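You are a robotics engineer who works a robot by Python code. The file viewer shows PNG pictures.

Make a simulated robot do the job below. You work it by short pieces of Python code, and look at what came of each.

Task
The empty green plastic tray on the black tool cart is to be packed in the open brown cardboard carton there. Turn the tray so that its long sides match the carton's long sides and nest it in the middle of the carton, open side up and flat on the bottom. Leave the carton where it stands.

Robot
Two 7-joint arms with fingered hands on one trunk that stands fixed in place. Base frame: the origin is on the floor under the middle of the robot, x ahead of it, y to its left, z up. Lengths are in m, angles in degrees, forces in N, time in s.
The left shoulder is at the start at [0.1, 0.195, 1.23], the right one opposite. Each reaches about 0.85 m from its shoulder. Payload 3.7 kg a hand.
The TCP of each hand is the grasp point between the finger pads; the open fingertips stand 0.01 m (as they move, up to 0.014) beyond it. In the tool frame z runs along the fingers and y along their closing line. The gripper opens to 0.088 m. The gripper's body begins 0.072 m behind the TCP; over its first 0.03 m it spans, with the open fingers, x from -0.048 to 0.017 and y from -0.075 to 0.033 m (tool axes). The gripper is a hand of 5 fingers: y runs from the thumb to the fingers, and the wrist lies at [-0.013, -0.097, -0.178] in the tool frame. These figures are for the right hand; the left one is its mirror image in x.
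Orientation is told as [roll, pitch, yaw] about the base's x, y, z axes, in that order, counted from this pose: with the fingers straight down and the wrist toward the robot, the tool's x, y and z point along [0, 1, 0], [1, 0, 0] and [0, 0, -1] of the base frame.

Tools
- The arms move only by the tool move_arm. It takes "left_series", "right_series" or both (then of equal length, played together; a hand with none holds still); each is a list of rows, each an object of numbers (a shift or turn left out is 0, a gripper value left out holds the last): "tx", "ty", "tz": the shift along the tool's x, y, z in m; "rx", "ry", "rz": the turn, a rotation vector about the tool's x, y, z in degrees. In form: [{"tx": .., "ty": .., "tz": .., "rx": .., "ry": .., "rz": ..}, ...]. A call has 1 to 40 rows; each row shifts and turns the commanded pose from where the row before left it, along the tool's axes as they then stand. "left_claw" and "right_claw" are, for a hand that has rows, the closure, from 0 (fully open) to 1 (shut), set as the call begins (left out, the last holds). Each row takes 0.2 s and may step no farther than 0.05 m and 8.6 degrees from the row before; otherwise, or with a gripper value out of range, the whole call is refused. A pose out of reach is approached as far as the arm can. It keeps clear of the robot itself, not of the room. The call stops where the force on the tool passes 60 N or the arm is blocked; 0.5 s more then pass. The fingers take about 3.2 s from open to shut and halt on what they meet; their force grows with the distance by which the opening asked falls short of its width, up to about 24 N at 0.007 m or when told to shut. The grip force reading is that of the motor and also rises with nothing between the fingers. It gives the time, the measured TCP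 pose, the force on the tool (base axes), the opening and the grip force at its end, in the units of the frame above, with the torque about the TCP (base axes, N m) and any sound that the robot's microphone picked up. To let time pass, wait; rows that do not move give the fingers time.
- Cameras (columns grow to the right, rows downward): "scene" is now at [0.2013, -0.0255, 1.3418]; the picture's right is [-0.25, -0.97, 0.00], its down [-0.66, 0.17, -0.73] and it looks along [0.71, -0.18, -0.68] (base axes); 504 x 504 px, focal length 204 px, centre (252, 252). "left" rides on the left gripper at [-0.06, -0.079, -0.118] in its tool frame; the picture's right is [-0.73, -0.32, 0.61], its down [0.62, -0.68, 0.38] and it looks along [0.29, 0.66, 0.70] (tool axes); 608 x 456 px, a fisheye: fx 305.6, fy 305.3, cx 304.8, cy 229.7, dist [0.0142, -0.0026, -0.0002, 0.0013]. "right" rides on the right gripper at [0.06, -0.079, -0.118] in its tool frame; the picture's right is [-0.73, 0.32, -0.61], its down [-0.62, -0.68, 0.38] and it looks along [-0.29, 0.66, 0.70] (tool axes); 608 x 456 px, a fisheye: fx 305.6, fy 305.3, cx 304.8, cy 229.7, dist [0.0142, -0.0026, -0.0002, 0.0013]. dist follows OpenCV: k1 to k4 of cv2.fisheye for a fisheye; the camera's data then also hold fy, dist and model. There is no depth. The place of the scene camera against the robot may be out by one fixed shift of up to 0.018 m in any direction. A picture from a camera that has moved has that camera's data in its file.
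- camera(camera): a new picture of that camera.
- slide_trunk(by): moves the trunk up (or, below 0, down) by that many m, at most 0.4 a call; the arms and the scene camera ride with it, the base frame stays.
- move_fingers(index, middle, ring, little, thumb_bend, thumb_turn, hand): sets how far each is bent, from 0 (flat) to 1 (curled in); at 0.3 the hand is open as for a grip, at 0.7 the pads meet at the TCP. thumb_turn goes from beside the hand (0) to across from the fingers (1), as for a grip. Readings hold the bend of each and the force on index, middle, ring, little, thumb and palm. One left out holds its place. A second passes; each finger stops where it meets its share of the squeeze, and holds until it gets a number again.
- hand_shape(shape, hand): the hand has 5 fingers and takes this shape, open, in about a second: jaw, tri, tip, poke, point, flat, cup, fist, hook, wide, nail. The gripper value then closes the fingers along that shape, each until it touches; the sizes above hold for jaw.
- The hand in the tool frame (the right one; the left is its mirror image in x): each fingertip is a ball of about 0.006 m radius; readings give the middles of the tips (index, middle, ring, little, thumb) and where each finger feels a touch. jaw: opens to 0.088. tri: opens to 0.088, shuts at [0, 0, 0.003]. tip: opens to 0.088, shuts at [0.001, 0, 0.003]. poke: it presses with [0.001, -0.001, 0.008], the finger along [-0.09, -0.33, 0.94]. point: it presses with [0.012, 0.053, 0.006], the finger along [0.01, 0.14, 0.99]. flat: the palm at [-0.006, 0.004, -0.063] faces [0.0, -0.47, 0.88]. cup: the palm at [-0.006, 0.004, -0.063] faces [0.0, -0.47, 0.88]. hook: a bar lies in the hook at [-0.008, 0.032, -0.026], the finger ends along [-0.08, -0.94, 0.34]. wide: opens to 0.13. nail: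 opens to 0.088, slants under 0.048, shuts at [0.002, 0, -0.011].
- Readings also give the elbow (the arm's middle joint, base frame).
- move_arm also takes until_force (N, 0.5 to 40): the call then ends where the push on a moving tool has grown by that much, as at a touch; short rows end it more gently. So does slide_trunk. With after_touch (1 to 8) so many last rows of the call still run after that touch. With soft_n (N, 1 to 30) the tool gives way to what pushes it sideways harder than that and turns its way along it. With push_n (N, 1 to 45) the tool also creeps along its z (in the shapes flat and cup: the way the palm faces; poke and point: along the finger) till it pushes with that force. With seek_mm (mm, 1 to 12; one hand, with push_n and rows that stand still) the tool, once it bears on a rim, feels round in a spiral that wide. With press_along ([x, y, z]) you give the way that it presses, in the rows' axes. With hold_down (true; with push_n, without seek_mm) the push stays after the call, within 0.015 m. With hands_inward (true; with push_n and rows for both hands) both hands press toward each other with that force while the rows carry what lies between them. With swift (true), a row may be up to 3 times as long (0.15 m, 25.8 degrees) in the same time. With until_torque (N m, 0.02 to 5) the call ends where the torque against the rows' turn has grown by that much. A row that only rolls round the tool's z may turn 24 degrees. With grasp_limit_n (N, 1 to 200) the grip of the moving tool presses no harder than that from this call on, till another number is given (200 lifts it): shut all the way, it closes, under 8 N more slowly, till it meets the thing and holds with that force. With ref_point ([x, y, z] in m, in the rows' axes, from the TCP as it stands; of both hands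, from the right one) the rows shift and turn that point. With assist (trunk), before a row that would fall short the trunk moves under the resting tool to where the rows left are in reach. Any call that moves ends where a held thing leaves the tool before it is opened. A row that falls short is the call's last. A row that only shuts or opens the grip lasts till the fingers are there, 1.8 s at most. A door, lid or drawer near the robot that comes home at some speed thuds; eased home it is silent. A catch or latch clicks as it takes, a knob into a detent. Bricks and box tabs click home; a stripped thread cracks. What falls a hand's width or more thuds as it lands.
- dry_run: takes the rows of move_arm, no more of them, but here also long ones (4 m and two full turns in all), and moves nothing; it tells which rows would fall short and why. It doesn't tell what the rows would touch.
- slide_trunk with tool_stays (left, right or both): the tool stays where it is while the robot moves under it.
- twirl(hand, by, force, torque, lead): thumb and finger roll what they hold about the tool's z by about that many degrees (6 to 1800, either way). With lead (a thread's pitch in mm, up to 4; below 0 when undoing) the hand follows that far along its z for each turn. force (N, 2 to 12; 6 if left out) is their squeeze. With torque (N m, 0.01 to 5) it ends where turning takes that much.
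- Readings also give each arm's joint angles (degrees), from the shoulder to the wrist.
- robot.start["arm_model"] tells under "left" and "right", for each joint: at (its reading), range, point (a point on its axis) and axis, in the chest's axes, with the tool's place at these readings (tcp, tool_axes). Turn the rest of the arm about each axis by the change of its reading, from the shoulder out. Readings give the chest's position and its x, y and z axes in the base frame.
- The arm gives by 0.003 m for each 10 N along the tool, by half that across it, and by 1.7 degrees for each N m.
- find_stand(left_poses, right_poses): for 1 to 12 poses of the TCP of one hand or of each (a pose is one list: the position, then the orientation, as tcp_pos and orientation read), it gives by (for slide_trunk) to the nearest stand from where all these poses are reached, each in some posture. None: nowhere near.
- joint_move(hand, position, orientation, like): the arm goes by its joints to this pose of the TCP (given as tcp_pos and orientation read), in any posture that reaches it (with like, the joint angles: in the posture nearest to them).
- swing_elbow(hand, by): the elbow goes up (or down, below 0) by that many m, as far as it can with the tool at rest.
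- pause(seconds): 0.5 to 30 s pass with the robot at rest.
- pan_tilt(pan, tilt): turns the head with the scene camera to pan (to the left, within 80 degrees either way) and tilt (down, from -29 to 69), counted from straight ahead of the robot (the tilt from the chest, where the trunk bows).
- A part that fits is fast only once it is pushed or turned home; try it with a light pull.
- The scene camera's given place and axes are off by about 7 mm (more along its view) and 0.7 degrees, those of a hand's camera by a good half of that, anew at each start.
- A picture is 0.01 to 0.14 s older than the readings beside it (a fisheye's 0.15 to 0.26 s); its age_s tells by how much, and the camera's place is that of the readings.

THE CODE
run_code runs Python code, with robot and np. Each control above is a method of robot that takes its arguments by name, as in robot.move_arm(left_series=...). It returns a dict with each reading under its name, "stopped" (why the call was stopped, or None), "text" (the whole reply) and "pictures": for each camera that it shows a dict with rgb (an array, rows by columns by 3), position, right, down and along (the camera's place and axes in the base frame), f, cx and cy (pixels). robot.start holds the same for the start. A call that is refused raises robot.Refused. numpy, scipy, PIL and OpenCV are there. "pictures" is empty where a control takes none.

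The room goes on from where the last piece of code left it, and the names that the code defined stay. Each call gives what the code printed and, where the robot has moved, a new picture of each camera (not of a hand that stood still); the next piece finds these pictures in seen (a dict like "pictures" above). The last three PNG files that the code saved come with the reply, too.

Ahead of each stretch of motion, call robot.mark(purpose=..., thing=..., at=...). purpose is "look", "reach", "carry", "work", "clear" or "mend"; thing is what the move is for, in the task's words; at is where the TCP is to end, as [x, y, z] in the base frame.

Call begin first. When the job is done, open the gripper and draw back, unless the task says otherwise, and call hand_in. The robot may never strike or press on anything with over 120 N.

Request:
begin()

```text
The code runs in /workdir/runs/start0.
clock: 0.0
left_tcp_pos: [0.5083, 0.0108, 1.409]
left_orientation: [-0.1, 0.1, 0.1]
left_ft_force: [-0.1, 0.0, -0.9]
left_wrist_torque: [0.0, 0.0, 0.0]
left_grip_width: 0.0874
left_finger_force: 0.0
left_shape: jaw
left_bend: [0.3, 0.3, 0.3, 0.3, 0.3, 0.97]
left_finger forces: [0.1, 0.1, 0.1, 0.0, 0.0, 0.1]
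left_fingertips: [[-0.0054, 0.0494, 0.0023], [0.0089, 0.0504, 0.0031], [0.023, 0.0504, -0.0001], [0.0358, 0.0484, -0.0163], [0.0001, -0.0498, 0.0016]]
left_joint angles: [129.2, 17.4, -62.1, 87.9, 81.1, -115.2, 66.8]
left_elbow: [0.3745, 0.2689, 1.4027]
right_tcp_pos: [0.3004, -0.3085, 1.4211]
right_orientation: [-0.1, 0.0, 0.0]
right_ft_force: [0.6, 1.2, 0.0]
right_wrist_torque: [0.02, 0.03, 0.0]
right_grip_width: 0.0875
right_finger_force: 0.1
right_shape: jaw
right_bend: [0.3, 0.3, 0.3, 0.3, 0.3, 0.97]
right_finger forces: [0.0, 0.0, 0.0, 0.1, 0.0, 0.0]
right_fingertips: [[0.0046, 0.0495, 0.0015], [-0.0095, 0.0504, 0.0034], [-0.023, 0.0506, 0.0001], [-0.0363, 0.0483, -0.0162], [0.0004, -0.0499, 0.0005]]
right_joint angles: [41.1, 120.0, 30.0, 113.2, -53.3, 97.0, -144.9]
right_elbow: [0.0288, -0.4766, 1.3941]
trunk travel left (down, up): [-0.249, 0.166]
chest position: [0.0797, -0.0003, 1.2331]
chest axes: [[0.9857, 0.0, -0.1686], [0.0, 1.0, 0.0], [0.1686, 0.0, 0.9857]]
head pan, tilt: [-14.5, 43.1]
at 0 s; pictures: scene, right, left
```

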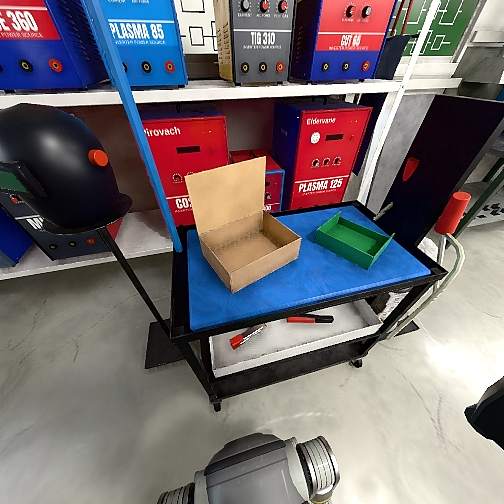

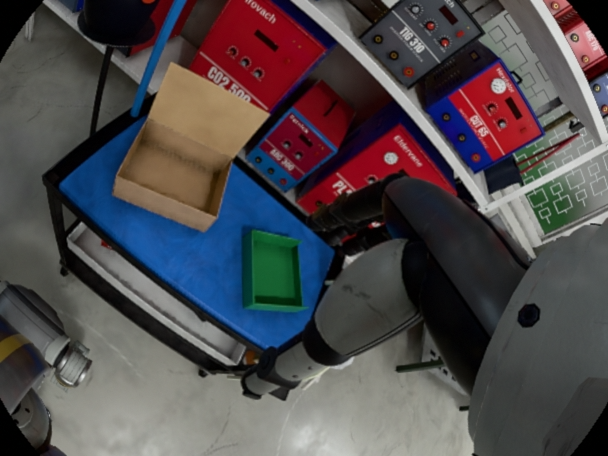

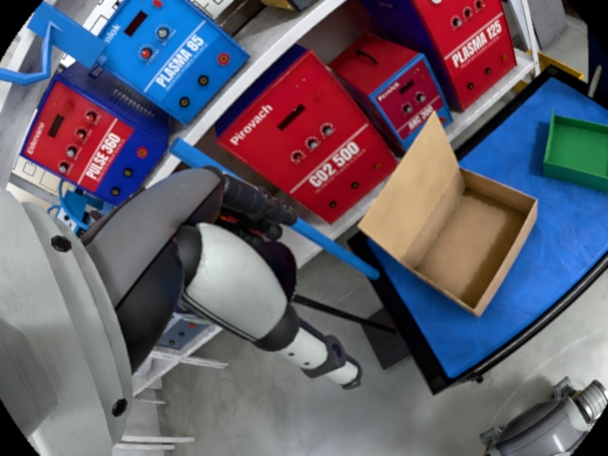

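```python
import numpy as np, cv2
from PIL import Image
S=robot.start
print(S.keys())
for k,p in S['pictures'].items():
    print(k,{a:(b if a!='rgb' else b.shape) for a,b in p.items()})
print(S['arm_model'])
def crop(p,box,s,name):
    im=Image.fromarray(p['rgb']).crop(box)
    im=im.resize((im.width*s,im.height*s),Image.BICUBIC); im.save(name)
P0=S['pictures']
crop(P0['scene'],(170,140,420,340),5,'a.png')
crop(P0['right'],(90,50,340,330),4,'b.png')
crop(P0['left'],(340,80,608,330),4,'c.png')
```

```text
dict_keys(['stopped', 'text', 'clock', 'left_tcp_pos', 'left_orientation', 'left_ft_force', 'left_wrist_torque', 'left_grip_width', 'left_finger_force', 'left_shape', 'left_bend', 'left_finger forces', 'left_fingertips', 'left_joint angles', 'left_elbow', 'right_tcp_pos', 'right_orientation', 'right_ft_force', 'right_wrist_torque', 'right_grip_width', 'right_finger_force', 'right_shape', 'right_bend', 'right_finger forces', 'right_fingertips', 'right_joint angles', 'right_elbow', 'trunk travel left (down, up)', 'chest position', 'chest axes', 'head pan, tilt', 'pictures', 'arm_model'])
scene {'position': array([ 0.2013, -0.0255,  1.3418]), 'right': array([-0.2498, -0.9683,  0.    ]), 'down': array([-0.6615,  0.1707, -0.7303]), 'along': array([ 0.7071, -0.1824, -0.6832]), 'f': 203.9, 'cx': 252.0, 'cy': 252.0, 'age_s': 0.091, 'rgb': (504, 504, 3)}
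right {'position': array([ 0.2227, -0.2484,  1.5386]), 'right': array([ 0.3226, -0.7258,  0.6076]), 'down': array([-0.6812, -0.6238, -0.3833]), 'along': array([ 0.6571, -0.2903, -0.6956]), 'f': 305.6, 'cx': 304.8, 'cy': 229.7, 'fy': 305.3, 'dist': array([ 0.0142, -0.0026, -0.0002,  0.0013]), 'model': 'fisheye', 'age_s': 0.225, 'rgb': (456, 608, 3)}
left {'position': array([ 0.4297, -0.0488,  1.528 ]), 'right': array([-0.3228, -0.7257, -0.6076]), 'down': array([-0.6819,  0.6235, -0.3826]), 'along': array([ 0.6565,  0.2908, -0.6961]), 'f': 305.6, 'cx': 304.8, 'cy': 229.7, 'fy': 305.3, 'dist': array([ 0.0142, -0.0026, -0.0002,  0.0013]), 'model': 'fisheye', 'age_s': 0.213, 'rgb': (456, 608, 3)}
{'left': {'at': [129.21, 17.42, -62.07, 87.91, 81.12, -115.17, 66.83], 'range': [[-66.0, 170.0], [-23.0, 147.0], [-147.0, 147.0], [2.0, 144.0], [-164.0, 164.0], [-115.0, 115.0], [-172.0, 172.0]], 'point': [[0.02, 0.125, 0.0], [0.02, 0.195, 0.0], [0.0938, 0.2249, 0.0602], [0.2633, 0.2693, 0.2166], [0.2793, 0.1975, 0.2884], [0.2659, 0.0238, 0.4037], [0.3059, 0.0238, 0.3659]], 'axis': [[0.0, -1.0, 0.0], [-0.6322, 0.0, 0.7748], [-0.7393, -0.2993, -0.6032], [0.6672, -0.447, -0.5959], [0.0641, 0.8315, -0.5518], [-0.6303, -0.395, -0.6684], [-0.7276, 0.0, 0.6861]], 'slides': [False, False, False, False, False, False, False], 'tcp': [0.3913, 0.0111, 0.2447], 'tool_axes': [[-0.0011, 1.0, -0.0012], [0.9858, 0.0013, 0.1682], [0.1682, -0.001, -0.9858]]}, 'right': {'at': [41.06, 119.97, 30.01, 113.21, -53.29, 97.01, -144.88], 'range': [[-66.0, 170.0], [-23.0, 147.0], [-147.0, 147.0], [2.0, 144.0], [-164.0, 164.0], [-115.0, 115.0], [-172.0, 172.0]], 'point': [[0.02, -0.125, 0.0], [0.02, -0.195, 0.0], [-0.0128, -0.2815, 0.0376], [-0.0782, -0.4758, 0.1522], [-0.0369, -0.4406, 0.2395], [0.0609, -0.3213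, 0.3804], [0.1009, -0.3213, 0.3427]], 'axis': [[0.0, -1.0, 0.0], [-0.754, 0.0, -0.6569], [-0.3282, -0.8663, 0.3766], [-0.8698, 0.4326, 0.2371], [0.4679, 0.571, 0.6746], [-0.3945, 0.818, -0.4187], [0.7279, 0.0001, -0.6857]], 'slides': [False, False, False, False, False, False, False], 'tcp': [0.1863, -0.3087, 0.2215], 'tool_axes': [[-0.0001, 1.0, 0.0], [0.9857, 0.0001, 0.1686], [0.1686, 0.0001, -0.9857]]}}
at 0 s; pictures: a.png, b.png, c.png
```

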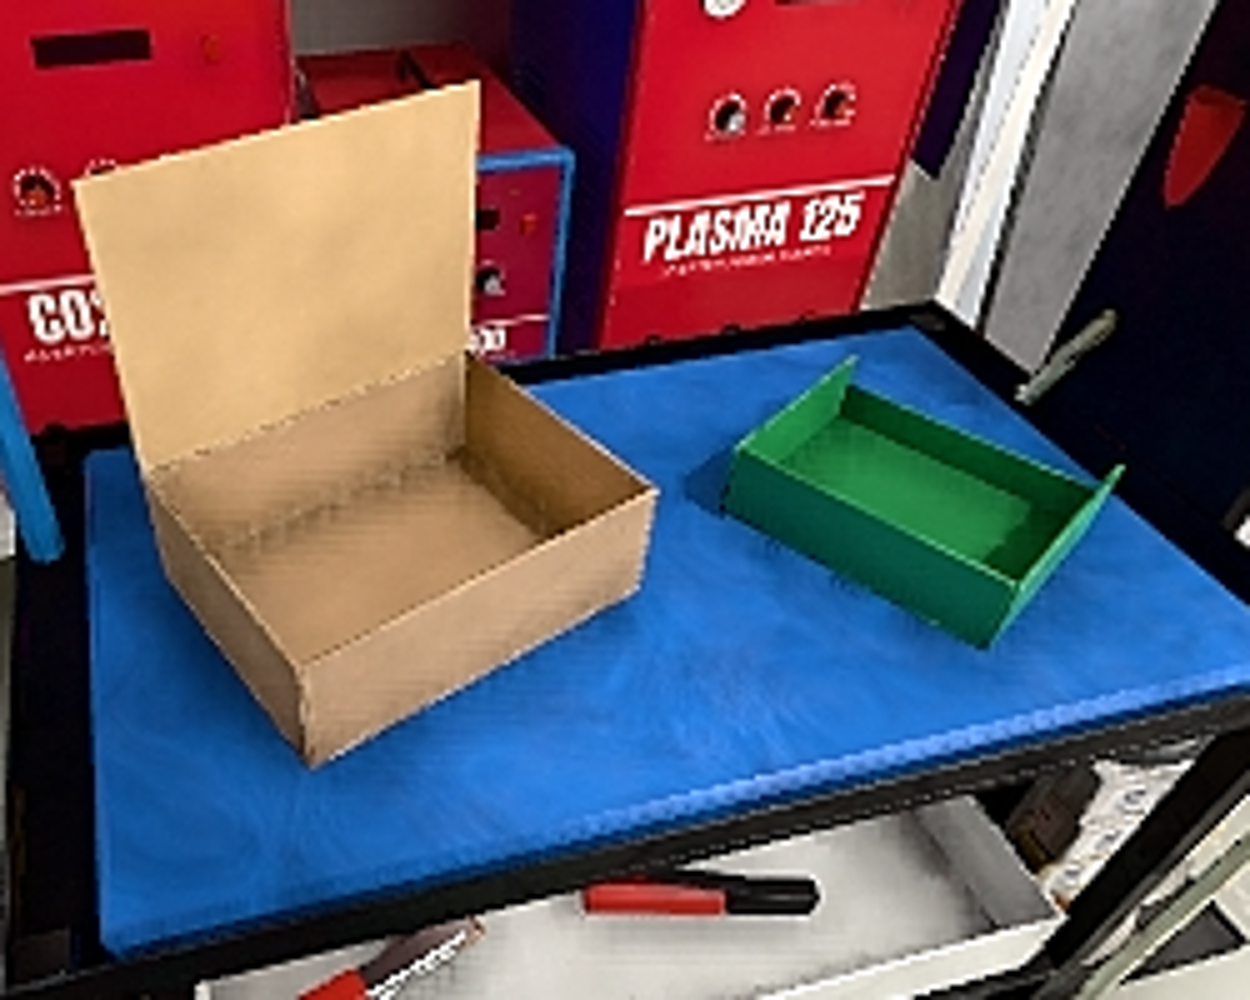

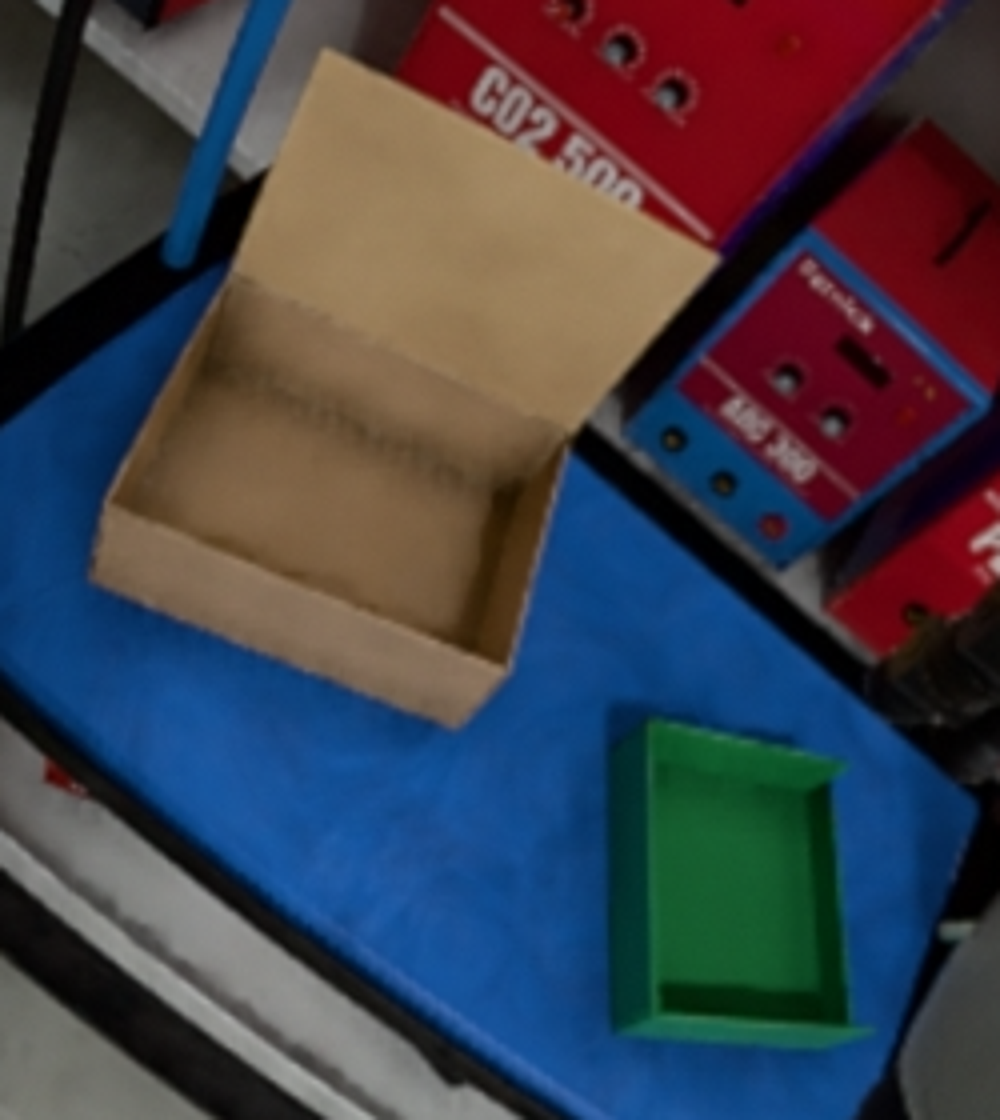

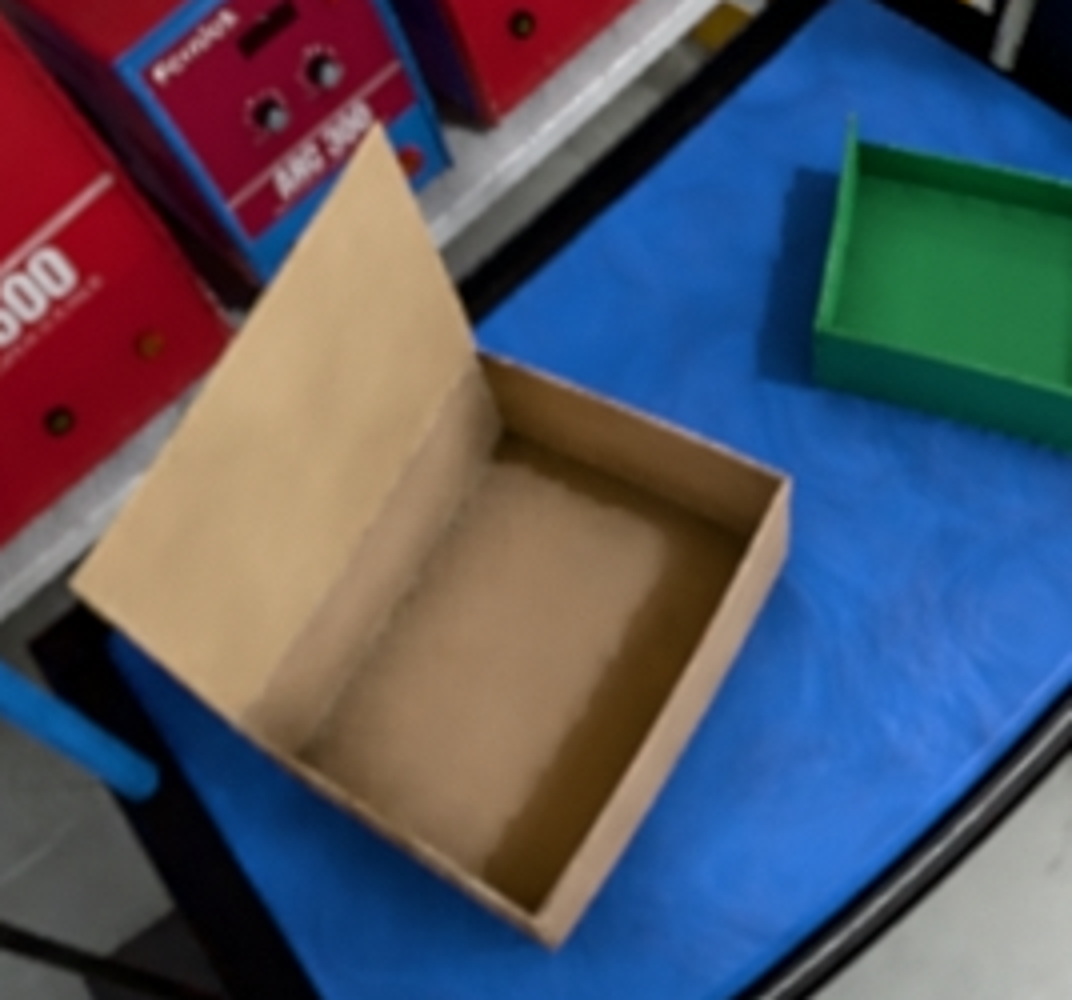

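```python
def ray(p,u,v):
    if p.get('model')=='fisheye':
        K=np.array([[p['f'],0,p['cx']],[0,p['fy'],p['cy']],[0,0,1]])
        x,y=cv2.fisheye.undistortPoints(np.array([[[u,v]]],float),K,np.array(p['dist']))[0,0]
    else:
        x=(u-p['cx'])/p['f']; y=(v-p['cy'])/p['f']
    d=x*p['right']+y*p['down']+p['along']
    return np.array(p['position']),d/np.linalg.norm(d)
def proj(p,X):
    X=np.atleast_2d(np.array(X,float))-p['position']
    c=np.stack([X@p['right'],X@p['down'],X@p['along']],1)
    if p.get('model')=='fisheye':
        r=np.hypot(c[:,0],c[:,1]); th=np.arctan2(r,c[:,2]); k=p['dist']
        td=th*(1+k[0]*th**2+k[1]*th**4+k[2]*th**6+k[3]*th**8)
        return np.stack([p['cx']+p['f']*td*c[:,0]/r,p['cy']+p['fy']*td*c[:,1]/r],1)
    return np.stack([p['cx']+p['f']*c[:,0]/c[:,2],p['cy']+p['f']*c[:,1]/c[:,2]],1)
def tri(obs):
    A=np.zeros((3,3));b=np.zeros(3);rs=[]
    for p,u,v in obs:
        o,d=ray(p,u,v);M=np.eye(3)-np.outer(d,d);A+=M;b+=M@o;rs.append((o,M))
    X=np.linalg.solve(A,b)
    return X,[round(float(np.linalg.norm(M@(X-o))),4) for o,M in rs]
def onz(p,u,v,z):
    o,d=ray(p,u,v);return o+d*(z-o[2])/d[2]
# pixel centre convention: crop coordinate c -> box + c/s -0.5
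def sc(u,v):return (P0['scene'],170+u/5-.5,140+v/5-.5)
def rc(u,v):return (P0['right'],90+u/4-.5,50+v/4-.5)
def lc(u,v):return (P0['left'],340+u/4-.5,80+v/4-.5)
pts={
'c_FLtop':[sc(302,668),rc(108,499),lc(540,925)],
'c_FRtop':[sc(657,491),rc(509,673),lc(789,478)],
'c_BLtop':[sc(147,478),rc(232,274),lc(240,718)],
'c_BRtop':[sc(470,350),rc(571,435),lc(478,350)],
'c_FLbot':[sc(313,769),rc(91,580),lc(555,950)],
'c_FRbot':[sc(640,590),rc(458,729)],
'lidL':[sc(76,183),rc(327,47),lc(71,587)],
'lidR':[sc(479,81),rc(720,258),lc(379,122)],
't_A top':[sc(738,448),rc(651,720),lc(820,327)],
't_A bot':[sc(724,512),rc(612,752),lc(814,385)],
't_B top':[sc(855,356),rc(848,766),lc(853,115)],
't_C top':[sc(1123,466),rc(873,1031)],
't_D top':[sc(1018,585),rc(655,1016)],
't_D bot':[sc(987,649),rc(614,1031)],
't_Blow':[sc(848,385),rc(830,783),lc(858,143)],
'matFar':[sc(912,325),rc(978,800),lc(858,-5)],
}
for k,o in pts.items():
    X,e=tri(o);print(k,X.round(4),e)
```

```text
c_FLtop [ 0.5455 -0.0476  0.9498] [0.0088, 0.0022, 0.0087]
c_FRtop [ 0.6344 -0.2828  0.9447] [0.0091, 0.0041, 0.0099]
c_BLtop [0.7303 0.019  0.9432] [0.0089, 0.005, 0.0086]
c_BRtop [ 0.8107 -0.2158  0.9497] [0.01, 0.0046, 0.0114]
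c_FLbot [ 0.5478 -0.0468  0.8584] [0.0097, 0.0037, 0.0103]
c_FRbot [ 0.6144 -0.2821  0.8837] [0.0002, 0.0002]
lidL [0.7279 0.0204 1.1329] [0.0084, 0.0029, 0.0091]
lidR [ 0.8149 -0.2165  1.1326] [0.0086, 0.0036, 0.0094]
t_A top [ 0.6951 -0.3755  0.916 ] [0.0093, 0.0038, 0.0103]
t_A bot [ 0.6964 -0.3759  0.8572] [0.0119, 0.0035, 0.0133]
t_B top [ 0.7746 -0.5131  0.9181] [0.0114, 0.0059, 0.013]
t_C top [ 0.5901 -0.5966  0.9403] [0.0006, 0.0006]
t_D top [ 0.5147 -0.4626  0.9364] [0.0019, 0.0019]
t_D bot [ 0.5131 -0.462   0.886 ] [0.0003, 0.0003]
t_Blow [ 0.7741 -0.5165  0.8912] [0.011, 0.006, 0.0129]
matFar [ 0.8706 -0.6474  0.8728] [0.0093, 0.0036, 0.0126]
at 0 s; pictures: none, as the robot has not moved
```

```python
from scipy.optimize import least_squares
from scipy.spatial.transform import Rotation as Rot
def corr(p,c):
    # c: 3 shift (camera axes), 3 rotvec (camera axes)
    R=np.stack([p['right'],p['down'],p['along']],1)
    q=dict(p);q['position']=np.array(p['position'])+R@c[:3]
    R2=R@Rot.from_rotvec(c[3:]).as_matrix()
    q['right'],q['down'],q['along']=R2.T
    return q
def boxpt(cx,cy,yaw,L,W,a,b,z):
    u=np.array([np.cos(yaw),np.sin(yaw)]);v=np.array([-u[1],u[0]])
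    xy=np.array([cx,cy])+a*L/2*u+b*W/2*v
    return np.array([xy[0],xy[1],z])
def model(m):
    z0,cx,cy,cyaw,cL,cW,cH,tx,ty,tyaw,tL,tW,tH,tH2=m[:14]
    C=lambda a,b,z:boxpt(cx,cy,cyaw,cL,cW,a,b,z)  # u along long side to the left; v toward robot
    T=lambda a,b,z:boxpt(tx,ty,tyaw,tL,tW,a,b,z)  # u away from robot; v to the left
    return {'c_FLtop':C(1,1,z0+cH),'c_FRtop':C(-1,1,z0+cH),'c_BLtop':C(1,-1,z0+cH),'c_BRtop':C(-1,-1,z0+cH),
    'c_FLbot':C(1,1,z0),'c_FRbot':C(-1,1,z0),'c_BLbot':C(1,-1,z0),'c_BRbot':C(-1,-1,z0),
    't_A top':T(1,1,z0+tH),'t_A bot':T(1,1,z0),'t_B top':T(1,-1,z0+tH),'t_C top':T(-1,-1,z0+tH),'t_D top':T(-1,1,z0+tH),'t_D bot':T(-1,1,z0),'t_Blow':T(1,-1,z0+tH2),'t_Clow':T(-1,-1,z0+tH2),
    't_B bot':T(1,-1,z0),'t_C bot':T(-1,-1,z0),
    'lidL':m[14:17],'lidR':m[17:20]}
m0=np.array([.865,.68,-.13,np.radians(110),.25,.19,.09,.64,-.48,np.radians(25),.2,.155,.055,.03,.728,.02,1.13,.815,-.216,1.13])
names={id(P0['scene']):0,id(P0['right']):1,id(P0['left']):2}
sig=np.array([[.011,.011,.013]+[.009]*3,[.003,.003,.004]+[.005]*3,[.003,.003,.004]+[.005]*3])
def res(x):
    M=model(x[:20]);c=x[20:].reshape(3,6);r=[]
    for k,o in pts.items():
        if k not in M: continue
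        for p,u,v in o:
            r+=list((proj(corr(p,c[names[id(p)]]),M[k])[0]-[u,v])/0.5)
    return np.r_[r,(c/sig).ravel()]
f=least_squares(res,np.r_[m0,np.zeros(18)],loss='soft_l1')
cov=np.linalg.inv(f.jac.T@f.jac)
print(f.x[:20].round(4),np.degrees(f.x[[3,9]]));print(np.sqrt(np.diag(cov))[:20].round(4));print(f.x[20:].reshape(3,6).round(4));print(f.fun.round(1))
fit0=f.x.copy()
```

```text
[ 0.8489  0.6863 -0.1284  1.9232  0.255   0.1947  0.088   0.658  -0.4956
  0.5216  0.195   0.1644  0.0569  0.0311  0.7351  0.0263  1.1261  0.8232
 -0.2148  1.1262] [110.19409673  29.88811086]
[0.0162 0.0097 0.0037 0.0049 0.0059 0.0047 0.0026 0.0093 0.0088 0.0058
 0.0047 0.0041 0.0019 0.0023 0.0101 0.0052 0.0097 0.0119 0.0039 0.0096]
[[-0.0076  0.0056 -0.0009 -0.0024 -0.0103  0.0054]
 [ 0.0004 -0.0005  0.0002  0.0044  0.0001 -0.0006]
 [ 0.0005 -0.0001 -0.0006  0.0032  0.0063 -0.0003]]
[-0.3  0.2 -0.2  1.8 -1.8 -0.5  0.7 -0.7  0.2 -0.4  0.2  0.6  0.3 -0.3
  0.6 -0.2 -0.4  3.7  0.1  1.   0.3  0.1 -0.1 -0.4  0.5 -0.1 -0.2 -0.
  0.5 -0.3 -0.5  0.  -0.3 -0.  -0.6  0.  -0.1  0.   0.3 -0.3 -0.1 -0.1
  0.3 -0.   0.   0.3  0.4 -0.4 -0.4  0.1 -0.7  0.6 -0.4 -1.1 -0.6  0.1
  1.6 -1.1  0.5  0.6  1.   0.3  1.5 -0.2 -0.5  0.1 -0.1  0.3  1.1  0.3
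  0.6 -0.8 -0.7  0.2 -0.2  0.4 -0.4  0.2 -0.5 -2.  -0.7 -0.2 -0.7  0.5
 -0.1 -0.3 -1.1  0.6  0.1 -0.2  0.1  0.9  0.  -0.1  0.2 -0.  -0.2  0.6
  1.3 -0.1]
at 0 s; pictures: none, as the robot has not moved
```

```python
cc=fit0[20:].reshape(3,6)
Ps,Pr,Pl=[corr(P0[k],cc[i]) for i,k in enumerate(['scene','right','left'])]
print('helmet pole top',tri([(Ps,103,228),(Pr,108,48)]))
print('helmet knob',tri([(Ps,97,157),(Pr,121,1)]))
print('red thing right',onz(Ps,443,232,0.9),onz(Ps,443,232,1.0))
for nm,poses in {
 'far wall, thumb in':[[0.742,-0.447,0.88,0,0,30],[0.742,-0.447,1.02,0,0,30],[0.653,-0.036,1.02,0,0,110],[0.653,-0.036,0.885,0,0,110]],
 'near wall, thumb out':[[0.573,-0.544,0.88,0,0,30],[0.573,-0.544,1.02,0,0,30],[0.719,-0.22,1.02,0,0,110],[0.719,-0.22,0.885,0,0,110]],
 'near wall, thumb out, cw':[[0.573,-0.544,0.88,0,0,30],[0.573,-0.544,1.02,0,0,30],[0.653,-0.036,1.02,0,0,-70],[0.653,-0.036,0.885,0,0,-70]],
 'far wall, thumb in, cw':[[0.742,-0.447,0.88,0,0,30],[0.742,-0.447,1.02,0,0,30],[0.719,-0.22,1.02,0,0,-70],[0.719,-0.22,0.885,0,0,-70]],
 }.items():
    r=robot.find_stand(right_poses=poses);print(nm,r['text'])
crop(P0['right'],(200,150,608,456),3,'a.png')
crop(P0['left'],(0,140,400,420),3,'b.png')
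crop(P0['scene'],(0,0,504,504),2,'c.png')
```

```text
helmet pole top (array([0.83517224, 0.3164493 , 0.94196648]), [0.0092, 0.0092])
helmet knob (array([0.68968666, 0.18058974, 1.20172397]), [0.0012, 0.0012])
red thing right [ 0.58013933 -0.78811647  0.9       ] [ 0.49315679 -0.61219691  1.        ]
far wall, thumb in by: -0.1
near wall, thumb out by: -0.2
near wall, thumb out, cw by: 0.0
far wall, thumb in, cw by: -0.2
at 0 s; pictures: scene, a.png, b.png, c.png
```

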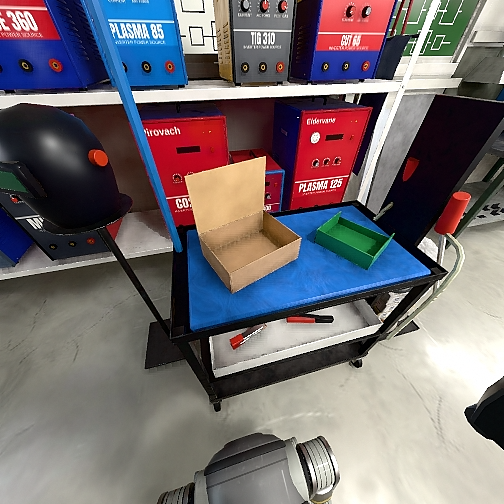

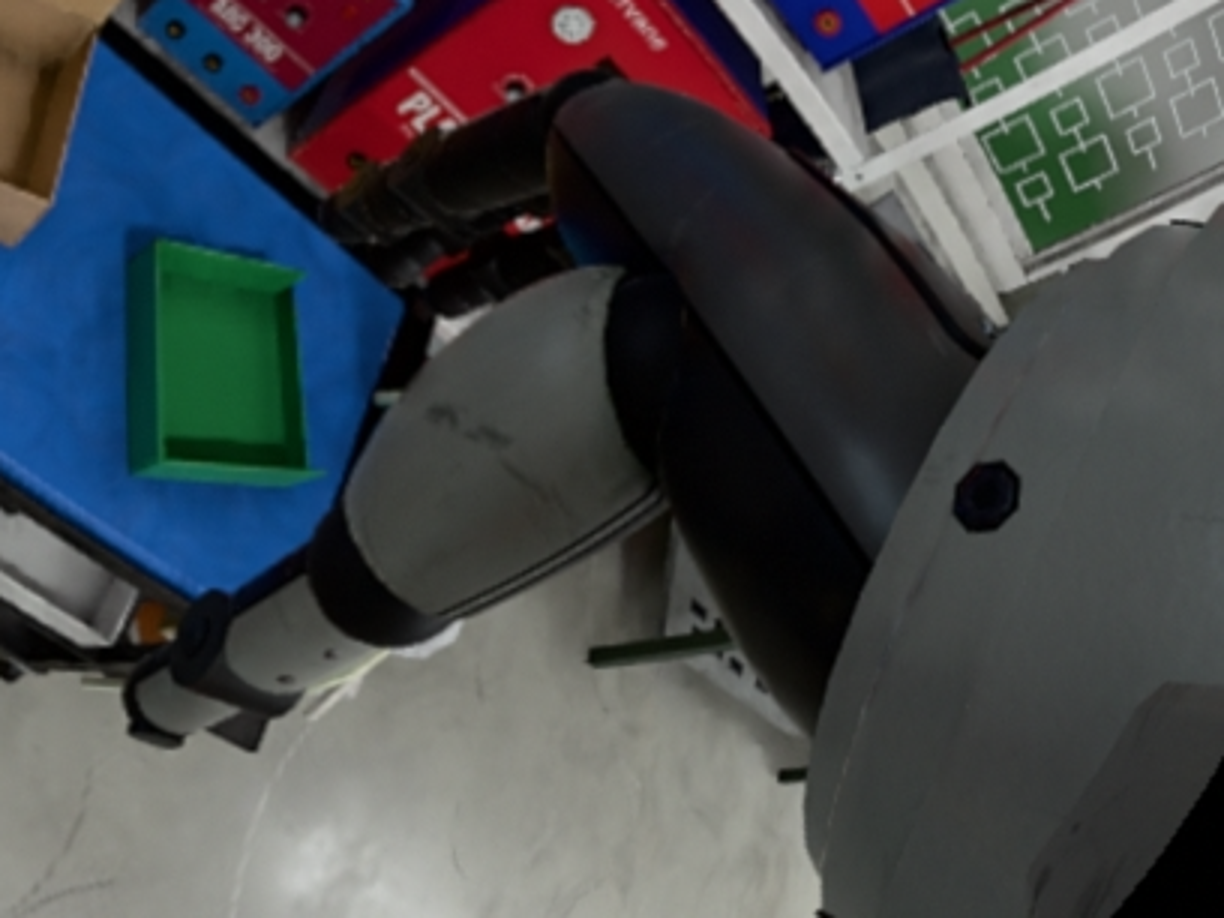

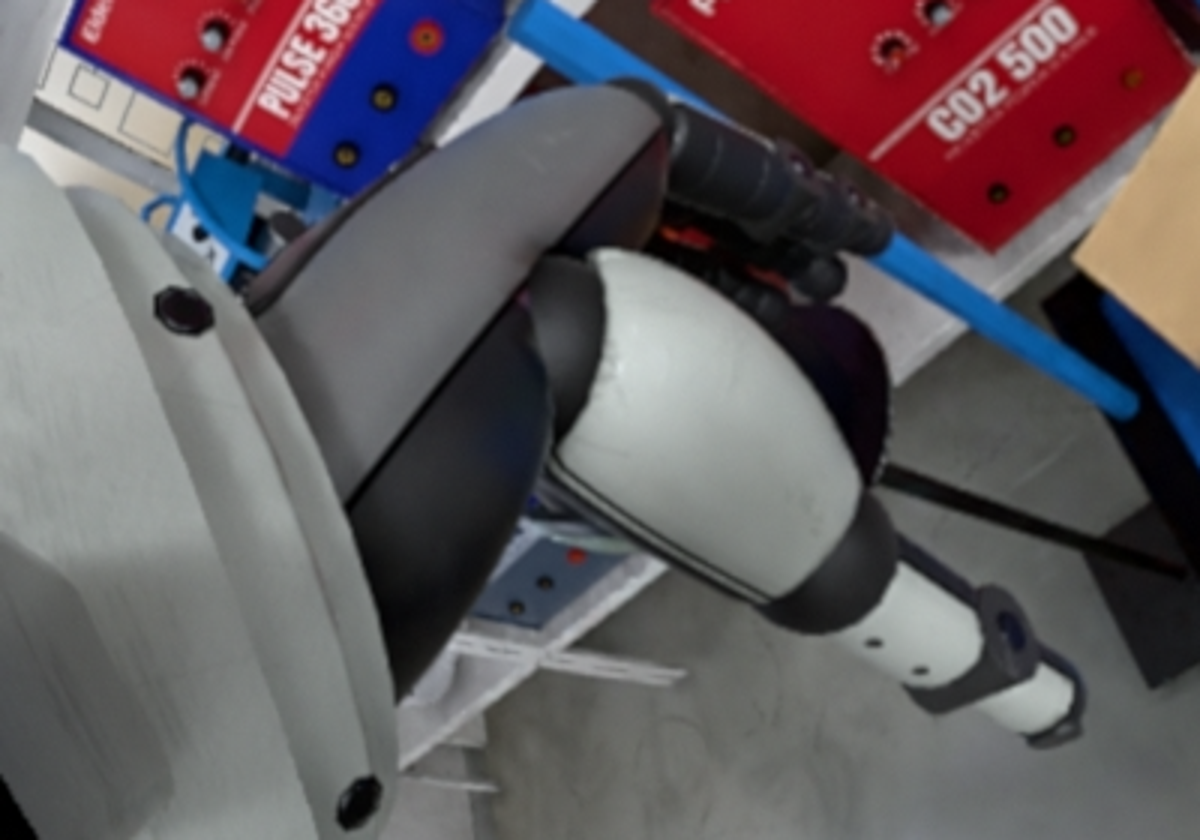

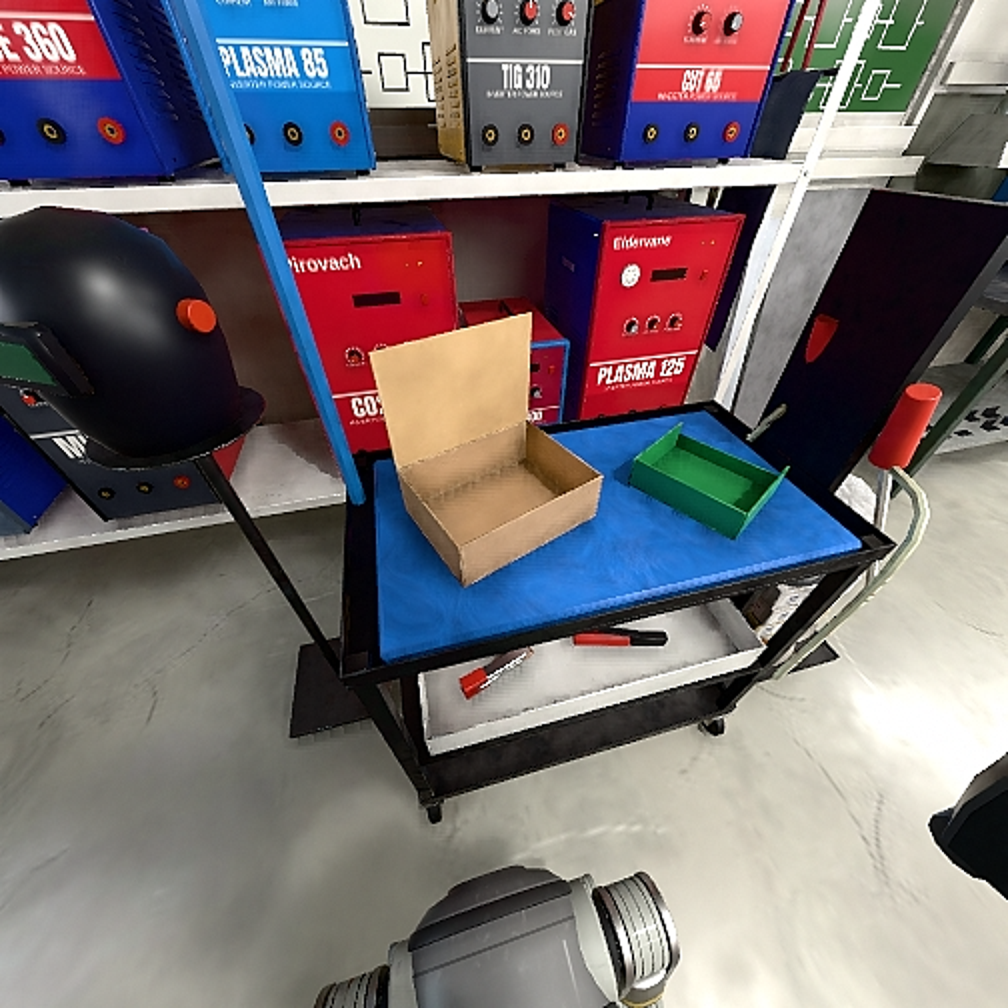

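```python
R0=np.array([[0,1,0],[1,0,0],[0,0,-1.]]).T
def Rof(o):return Rot.from_euler('xyz',o,degrees=True).as_matrix()@R0
def oof(R):return Rot.from_matrix(R@R0.T).as_euler('xyz',degrees=True)
def toolplane(p,pos,R,x0,name,s=5000):
    ys=np.arange(-0.1,0.1,1/s);zs=np.arange(-0.13,0.05,1/s)
    Y,Z=np.meshgrid(ys,zs);X=np.stack([np.full(Y.size,x0),Y.ravel(),Z.ravel()],1)@R.T+pos
    uv=proj(p,X).astype(np.float32)
    im=cv2.remap(p['rgb'],uv[:,0].reshape(Y.shape),uv[:,1].reshape(Y.shape),cv2.INTER_CUBIC)
    im=(255*(im/255.)**0.6).astype(np.uint8)
    for y in np.arange(-0.1,0.1,0.02):cv2.line(im,(int((y+.1)*s),0),(int((y+.1)*s),im.shape[0]),(255,255,0),1);cv2.putText(im,'%.2f'%y,(int((y+.1)*s),15),0,.5,(255,255,0))
    for z in np.arange(-0.12,0.05,0.02):cv2.line(im,(0,int((z+.13)*s)),(im.shape[1],int((z+.13)*s)),(255,255,0),1);cv2.putText(im,'%.2f'%z,(0,int((z+.13)*s)),0,.5,(255,255,0))
    Image.fromarray(im).save(name)
toolplane(P0['right'],np.array(S['right_tcp_pos']),Rof(S['right_orientation']),0.005,'a.png')
AM=S['arm_model']['right']
def fk(q):
    R=np.eye(3);t=np.zeros(3);P=[]
    for i in range(7):
        a=np.array(AM['axis'][i]);a=a/np.linalg.norm(a);p=np.array(AM['point'][i])
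        P.append(R@p+t)
        Ri=Rot.from_rotvec(a*np.radians(q[i]-AM['at'][i])).as_matrix()
        t=R@(p-Ri@p)+t;R=R@Ri
    return R@np.array(AM['tcp'])+t,R@np.array(AM['tool_axes']).T,np.array(P)
rng=np.array(AM['range'])
def ik(pos,R,st,q0,w=1e-4):
    C=np.array(st['chest axes']).T;c=np.array(st['chest position'])
    pt=C.T@(np.array(pos)-c);Rt=C.T@R
    def r(q):
        p,Rq,_=fk(q);return np.r_[p-pt,0.3*Rot.from_matrix(Rq@Rt.T).as_rotvec(),w*np.radians(q-q0)]
    s=least_squares(r,np.clip(q0,rng[:,0]+.1,rng[:,1]-.1),bounds=(rng[:,0],rng[:,1]))
    return s.x,np.linalg.norm(s.fun[:6]),C@fk(s.x)[2][3]+c
rs=np.random.RandomState(0)
for pos,o in [([0.70,-0.45,1.05],[0,0,30]),([0.653,-0.036,1.0],[0,0,110])]:
    print(pos)
    for i in range(10):
        q0=np.array(AM['at']) if i==0 else rs.uniform(rng[:,0],rng[:,1])
        q,e,el=ik(pos,Rof(o),S,q0);print(q.round(0),round(e,4),el.round(3))
```

```text
[0.7, -0.45, 1.05]
[ 128.   60. -135.   85.  -90.   31. -172.] 0.1078 [ 0.271 -0.474  1.298]
[ 128.   60. -135.   85.  -90.   31. -172.] 0.1078 [ 0.271 -0.474  1.298]
[ 105.   53. -103.   47.  -57.   57.  135.] 0.0 [ 0.321 -0.445  1.245]
[ 85.  13.  56.  48. 164.  97. 107.] 0.0 [ 0.412 -0.293  1.164]
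[101.  31. 147.   2.  66.  75. 113.] 0.0257 [ 0.378 -0.378  1.209]
[ 128.   60. -135.   85.  -90.   31. -172.] 0.1078 [ 0.271 -0.474  1.298]
[ 73.  38. -11.  48.  56. -86. -45.] 0.0 [ 0.349 -0.397  1.138]
[ 99.   8.  89.  48. -51. -88. -86.] 0.0 [ 0.425 -0.272  1.225]
[ -54.  147.   -2.   48. -153.  -50.  -78.] 0.0 [ 0.362 -0.378  1.328]
[ 82.  15.  49.  48.  -8. -97. -70.] 0.0 [ 0.407 -0.302  1.153]
[0.653, -0.036, 1.0]
[ -55.  147.   33.   91. -164.  -39. -129.] 0.1509 [ 0.371 -0.363  1.329]
[ 114.    9. -147.   53. -164.  -65. -113.] 0.0725 [ 0.427 -0.232  1.285]
[115. -21. 147.  50.  73.  86.  52.] 0.0 [ 0.411 -0.091  1.288]
[  74.    5.  -29.   50.   68. -105.  -79.] 0.0 [ 0.41  -0.209  1.107]
[113. -23. 141.  50.  79.  89.  51.] 0.0 [ 0.41  -0.083  1.281]
[ 113.  -23.  141.   50. -102.  -89. -129.] 0.0 [ 0.41  -0.083  1.281]
[113. -23. 141.  50.  79.  89.  51.] 0.0 [ 0.41  -0.083  1.281]
[ 47.  43. -77. 108. 164.  21. 172.] 0.3902 [ 0.264 -0.402  1.025]
[113. -23. 141.  50.  79.  89.  51.] 0.0 [ 0.41  -0.083  1.281]
[-66. 147.  61.  82. -35.  53.  96.] 0.0801 [ 0.387 -0.355  1.288]
at 0 s; pictures: a.png
```

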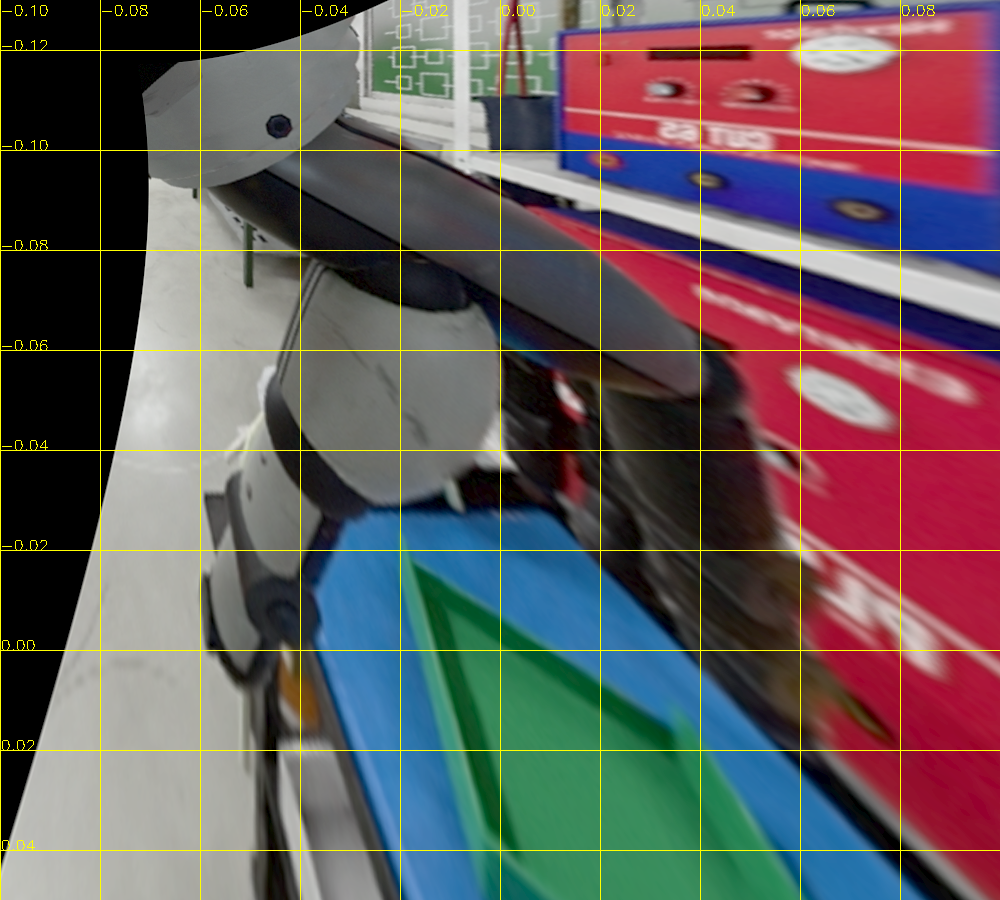

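```python
robot.mark(purpose="reach",thing="green plastic tray",at=[0.742,-0.447,0.88])
r1=robot.slide_trunk(by=-0.12)
print(r1['text'])
```

```text
clock: 2.0
left_tcp_pos: [0.504, 0.0104, 1.2915]
left_orientation: [0.0, -0.4, 0.0]
left_ft_force: [-1.0, 0.4, 0.8]
left_wrist_torque: [0.03, -0.02, 0.04]
left_grip_width: 0.0874
left_finger_force: 0.0
left_shape: jaw
left_bend: [0.3, 0.3, 0.3, 0.3, 0.3, 0.97]
left_finger forces: [0.1, 0.2, 0.1, 0.0, 0.1, 0.0]
left_fingertips: [[-0.0054, 0.0494, 0.0023], [0.0089, 0.0504, 0.0031], [0.023, 0.0504, -0.0001], [0.0358, 0.0484, -0.0163], [0.0001, -0.0498, 0.0016]]
left_joint angles: [160.5, 21.6, -64.6, 101.1, 98.2, -115.3, 82.0]
left_elbow: [0.4389, 0.2942, 1.3195]
right_tcp_pos: [0.2977, -0.3081, 1.3016]
right_orientation: [0.1, -0.2, -0.2]
right_ft_force: [0.0, -0.5, -0.2]
right_wrist_torque: [-0.01, -0.03, 0.02]
right_grip_width: 0.0875
right_finger_force: 0.1
right_shape: jaw
right_bend: [0.3, 0.3, 0.3, 0.3, 0.3, 0.97]
right_finger forces: [0.0, 0.1, 0.0, 0.0, 0.1, 0.1]
right_fingertips: [[0.0046, 0.0495, 0.0015], [-0.0095, 0.0504, 0.0034], [-0.023, 0.0506, 0.0001], [-0.0363, 0.0483, -0.0162], [0.0004, -0.0499, 0.0005]]
right_joint angles: [67.8, 112.4, 44.6, 115.0, -46.6, 115.3, -135.4]
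right_elbow: [0.1285, -0.4948, 1.2354]
trunk travel left (down, up): [-0.129, 0.286]
chest position: [0.181, -0.0007, 1.1153]
chest axes: [[0.8619, 0.0, -0.5071], [0.0, 1.0, 0.0], [0.5071, 0.0, 0.8619]]
head pan, tilt: [-14.5, 43.1]
at 2 s; pictures: scene, right, left
```

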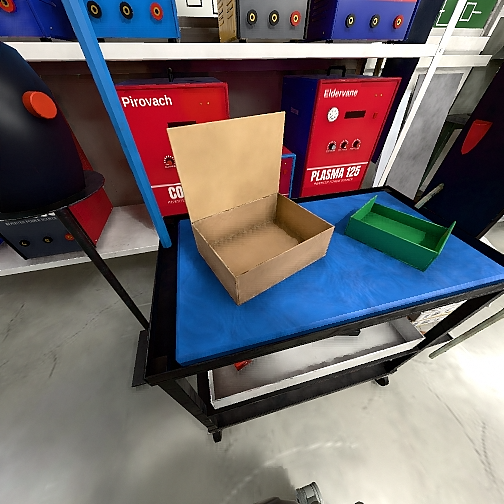

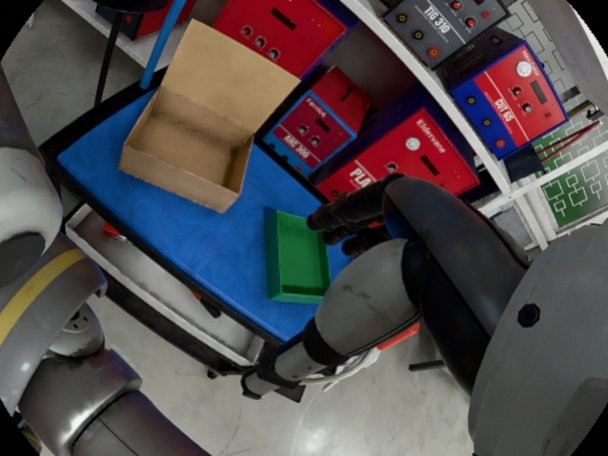

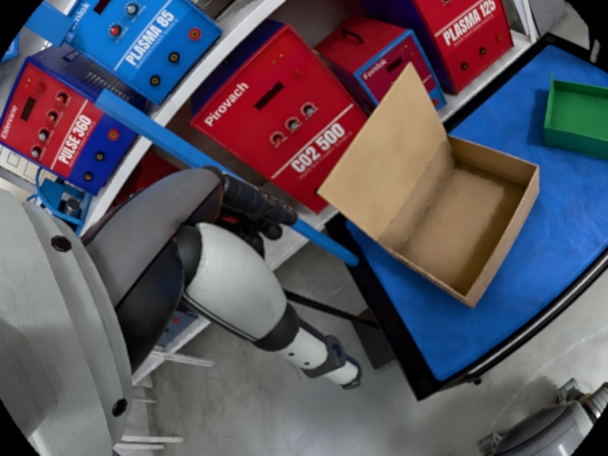

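```python
P1=dict(seen)
print({k:(p['position'],p['along']) for k,p in P1.items()})
crop(P1['scene'],(160,100,470,320),5,'a.png')
crop(P1['right'],(100,10,350,320),4,'b.png')
crop(P1['left'],(308,50,608,320),4,'c.png')
```

```text
{'scene': (array([ 0.3247, -0.0255,  1.2114]), array([ 0.7082, -0.1825, -0.682 ])), 'right': (array([ 0.2187, -0.25  ,  1.419 ]), array([ 0.6598, -0.2895, -0.6935])), 'left': (array([ 0.4259, -0.0479,  1.4096]), array([ 0.6594,  0.2919, -0.6929]))}
at 2 s; pictures: a.png, b.png, c.png
```

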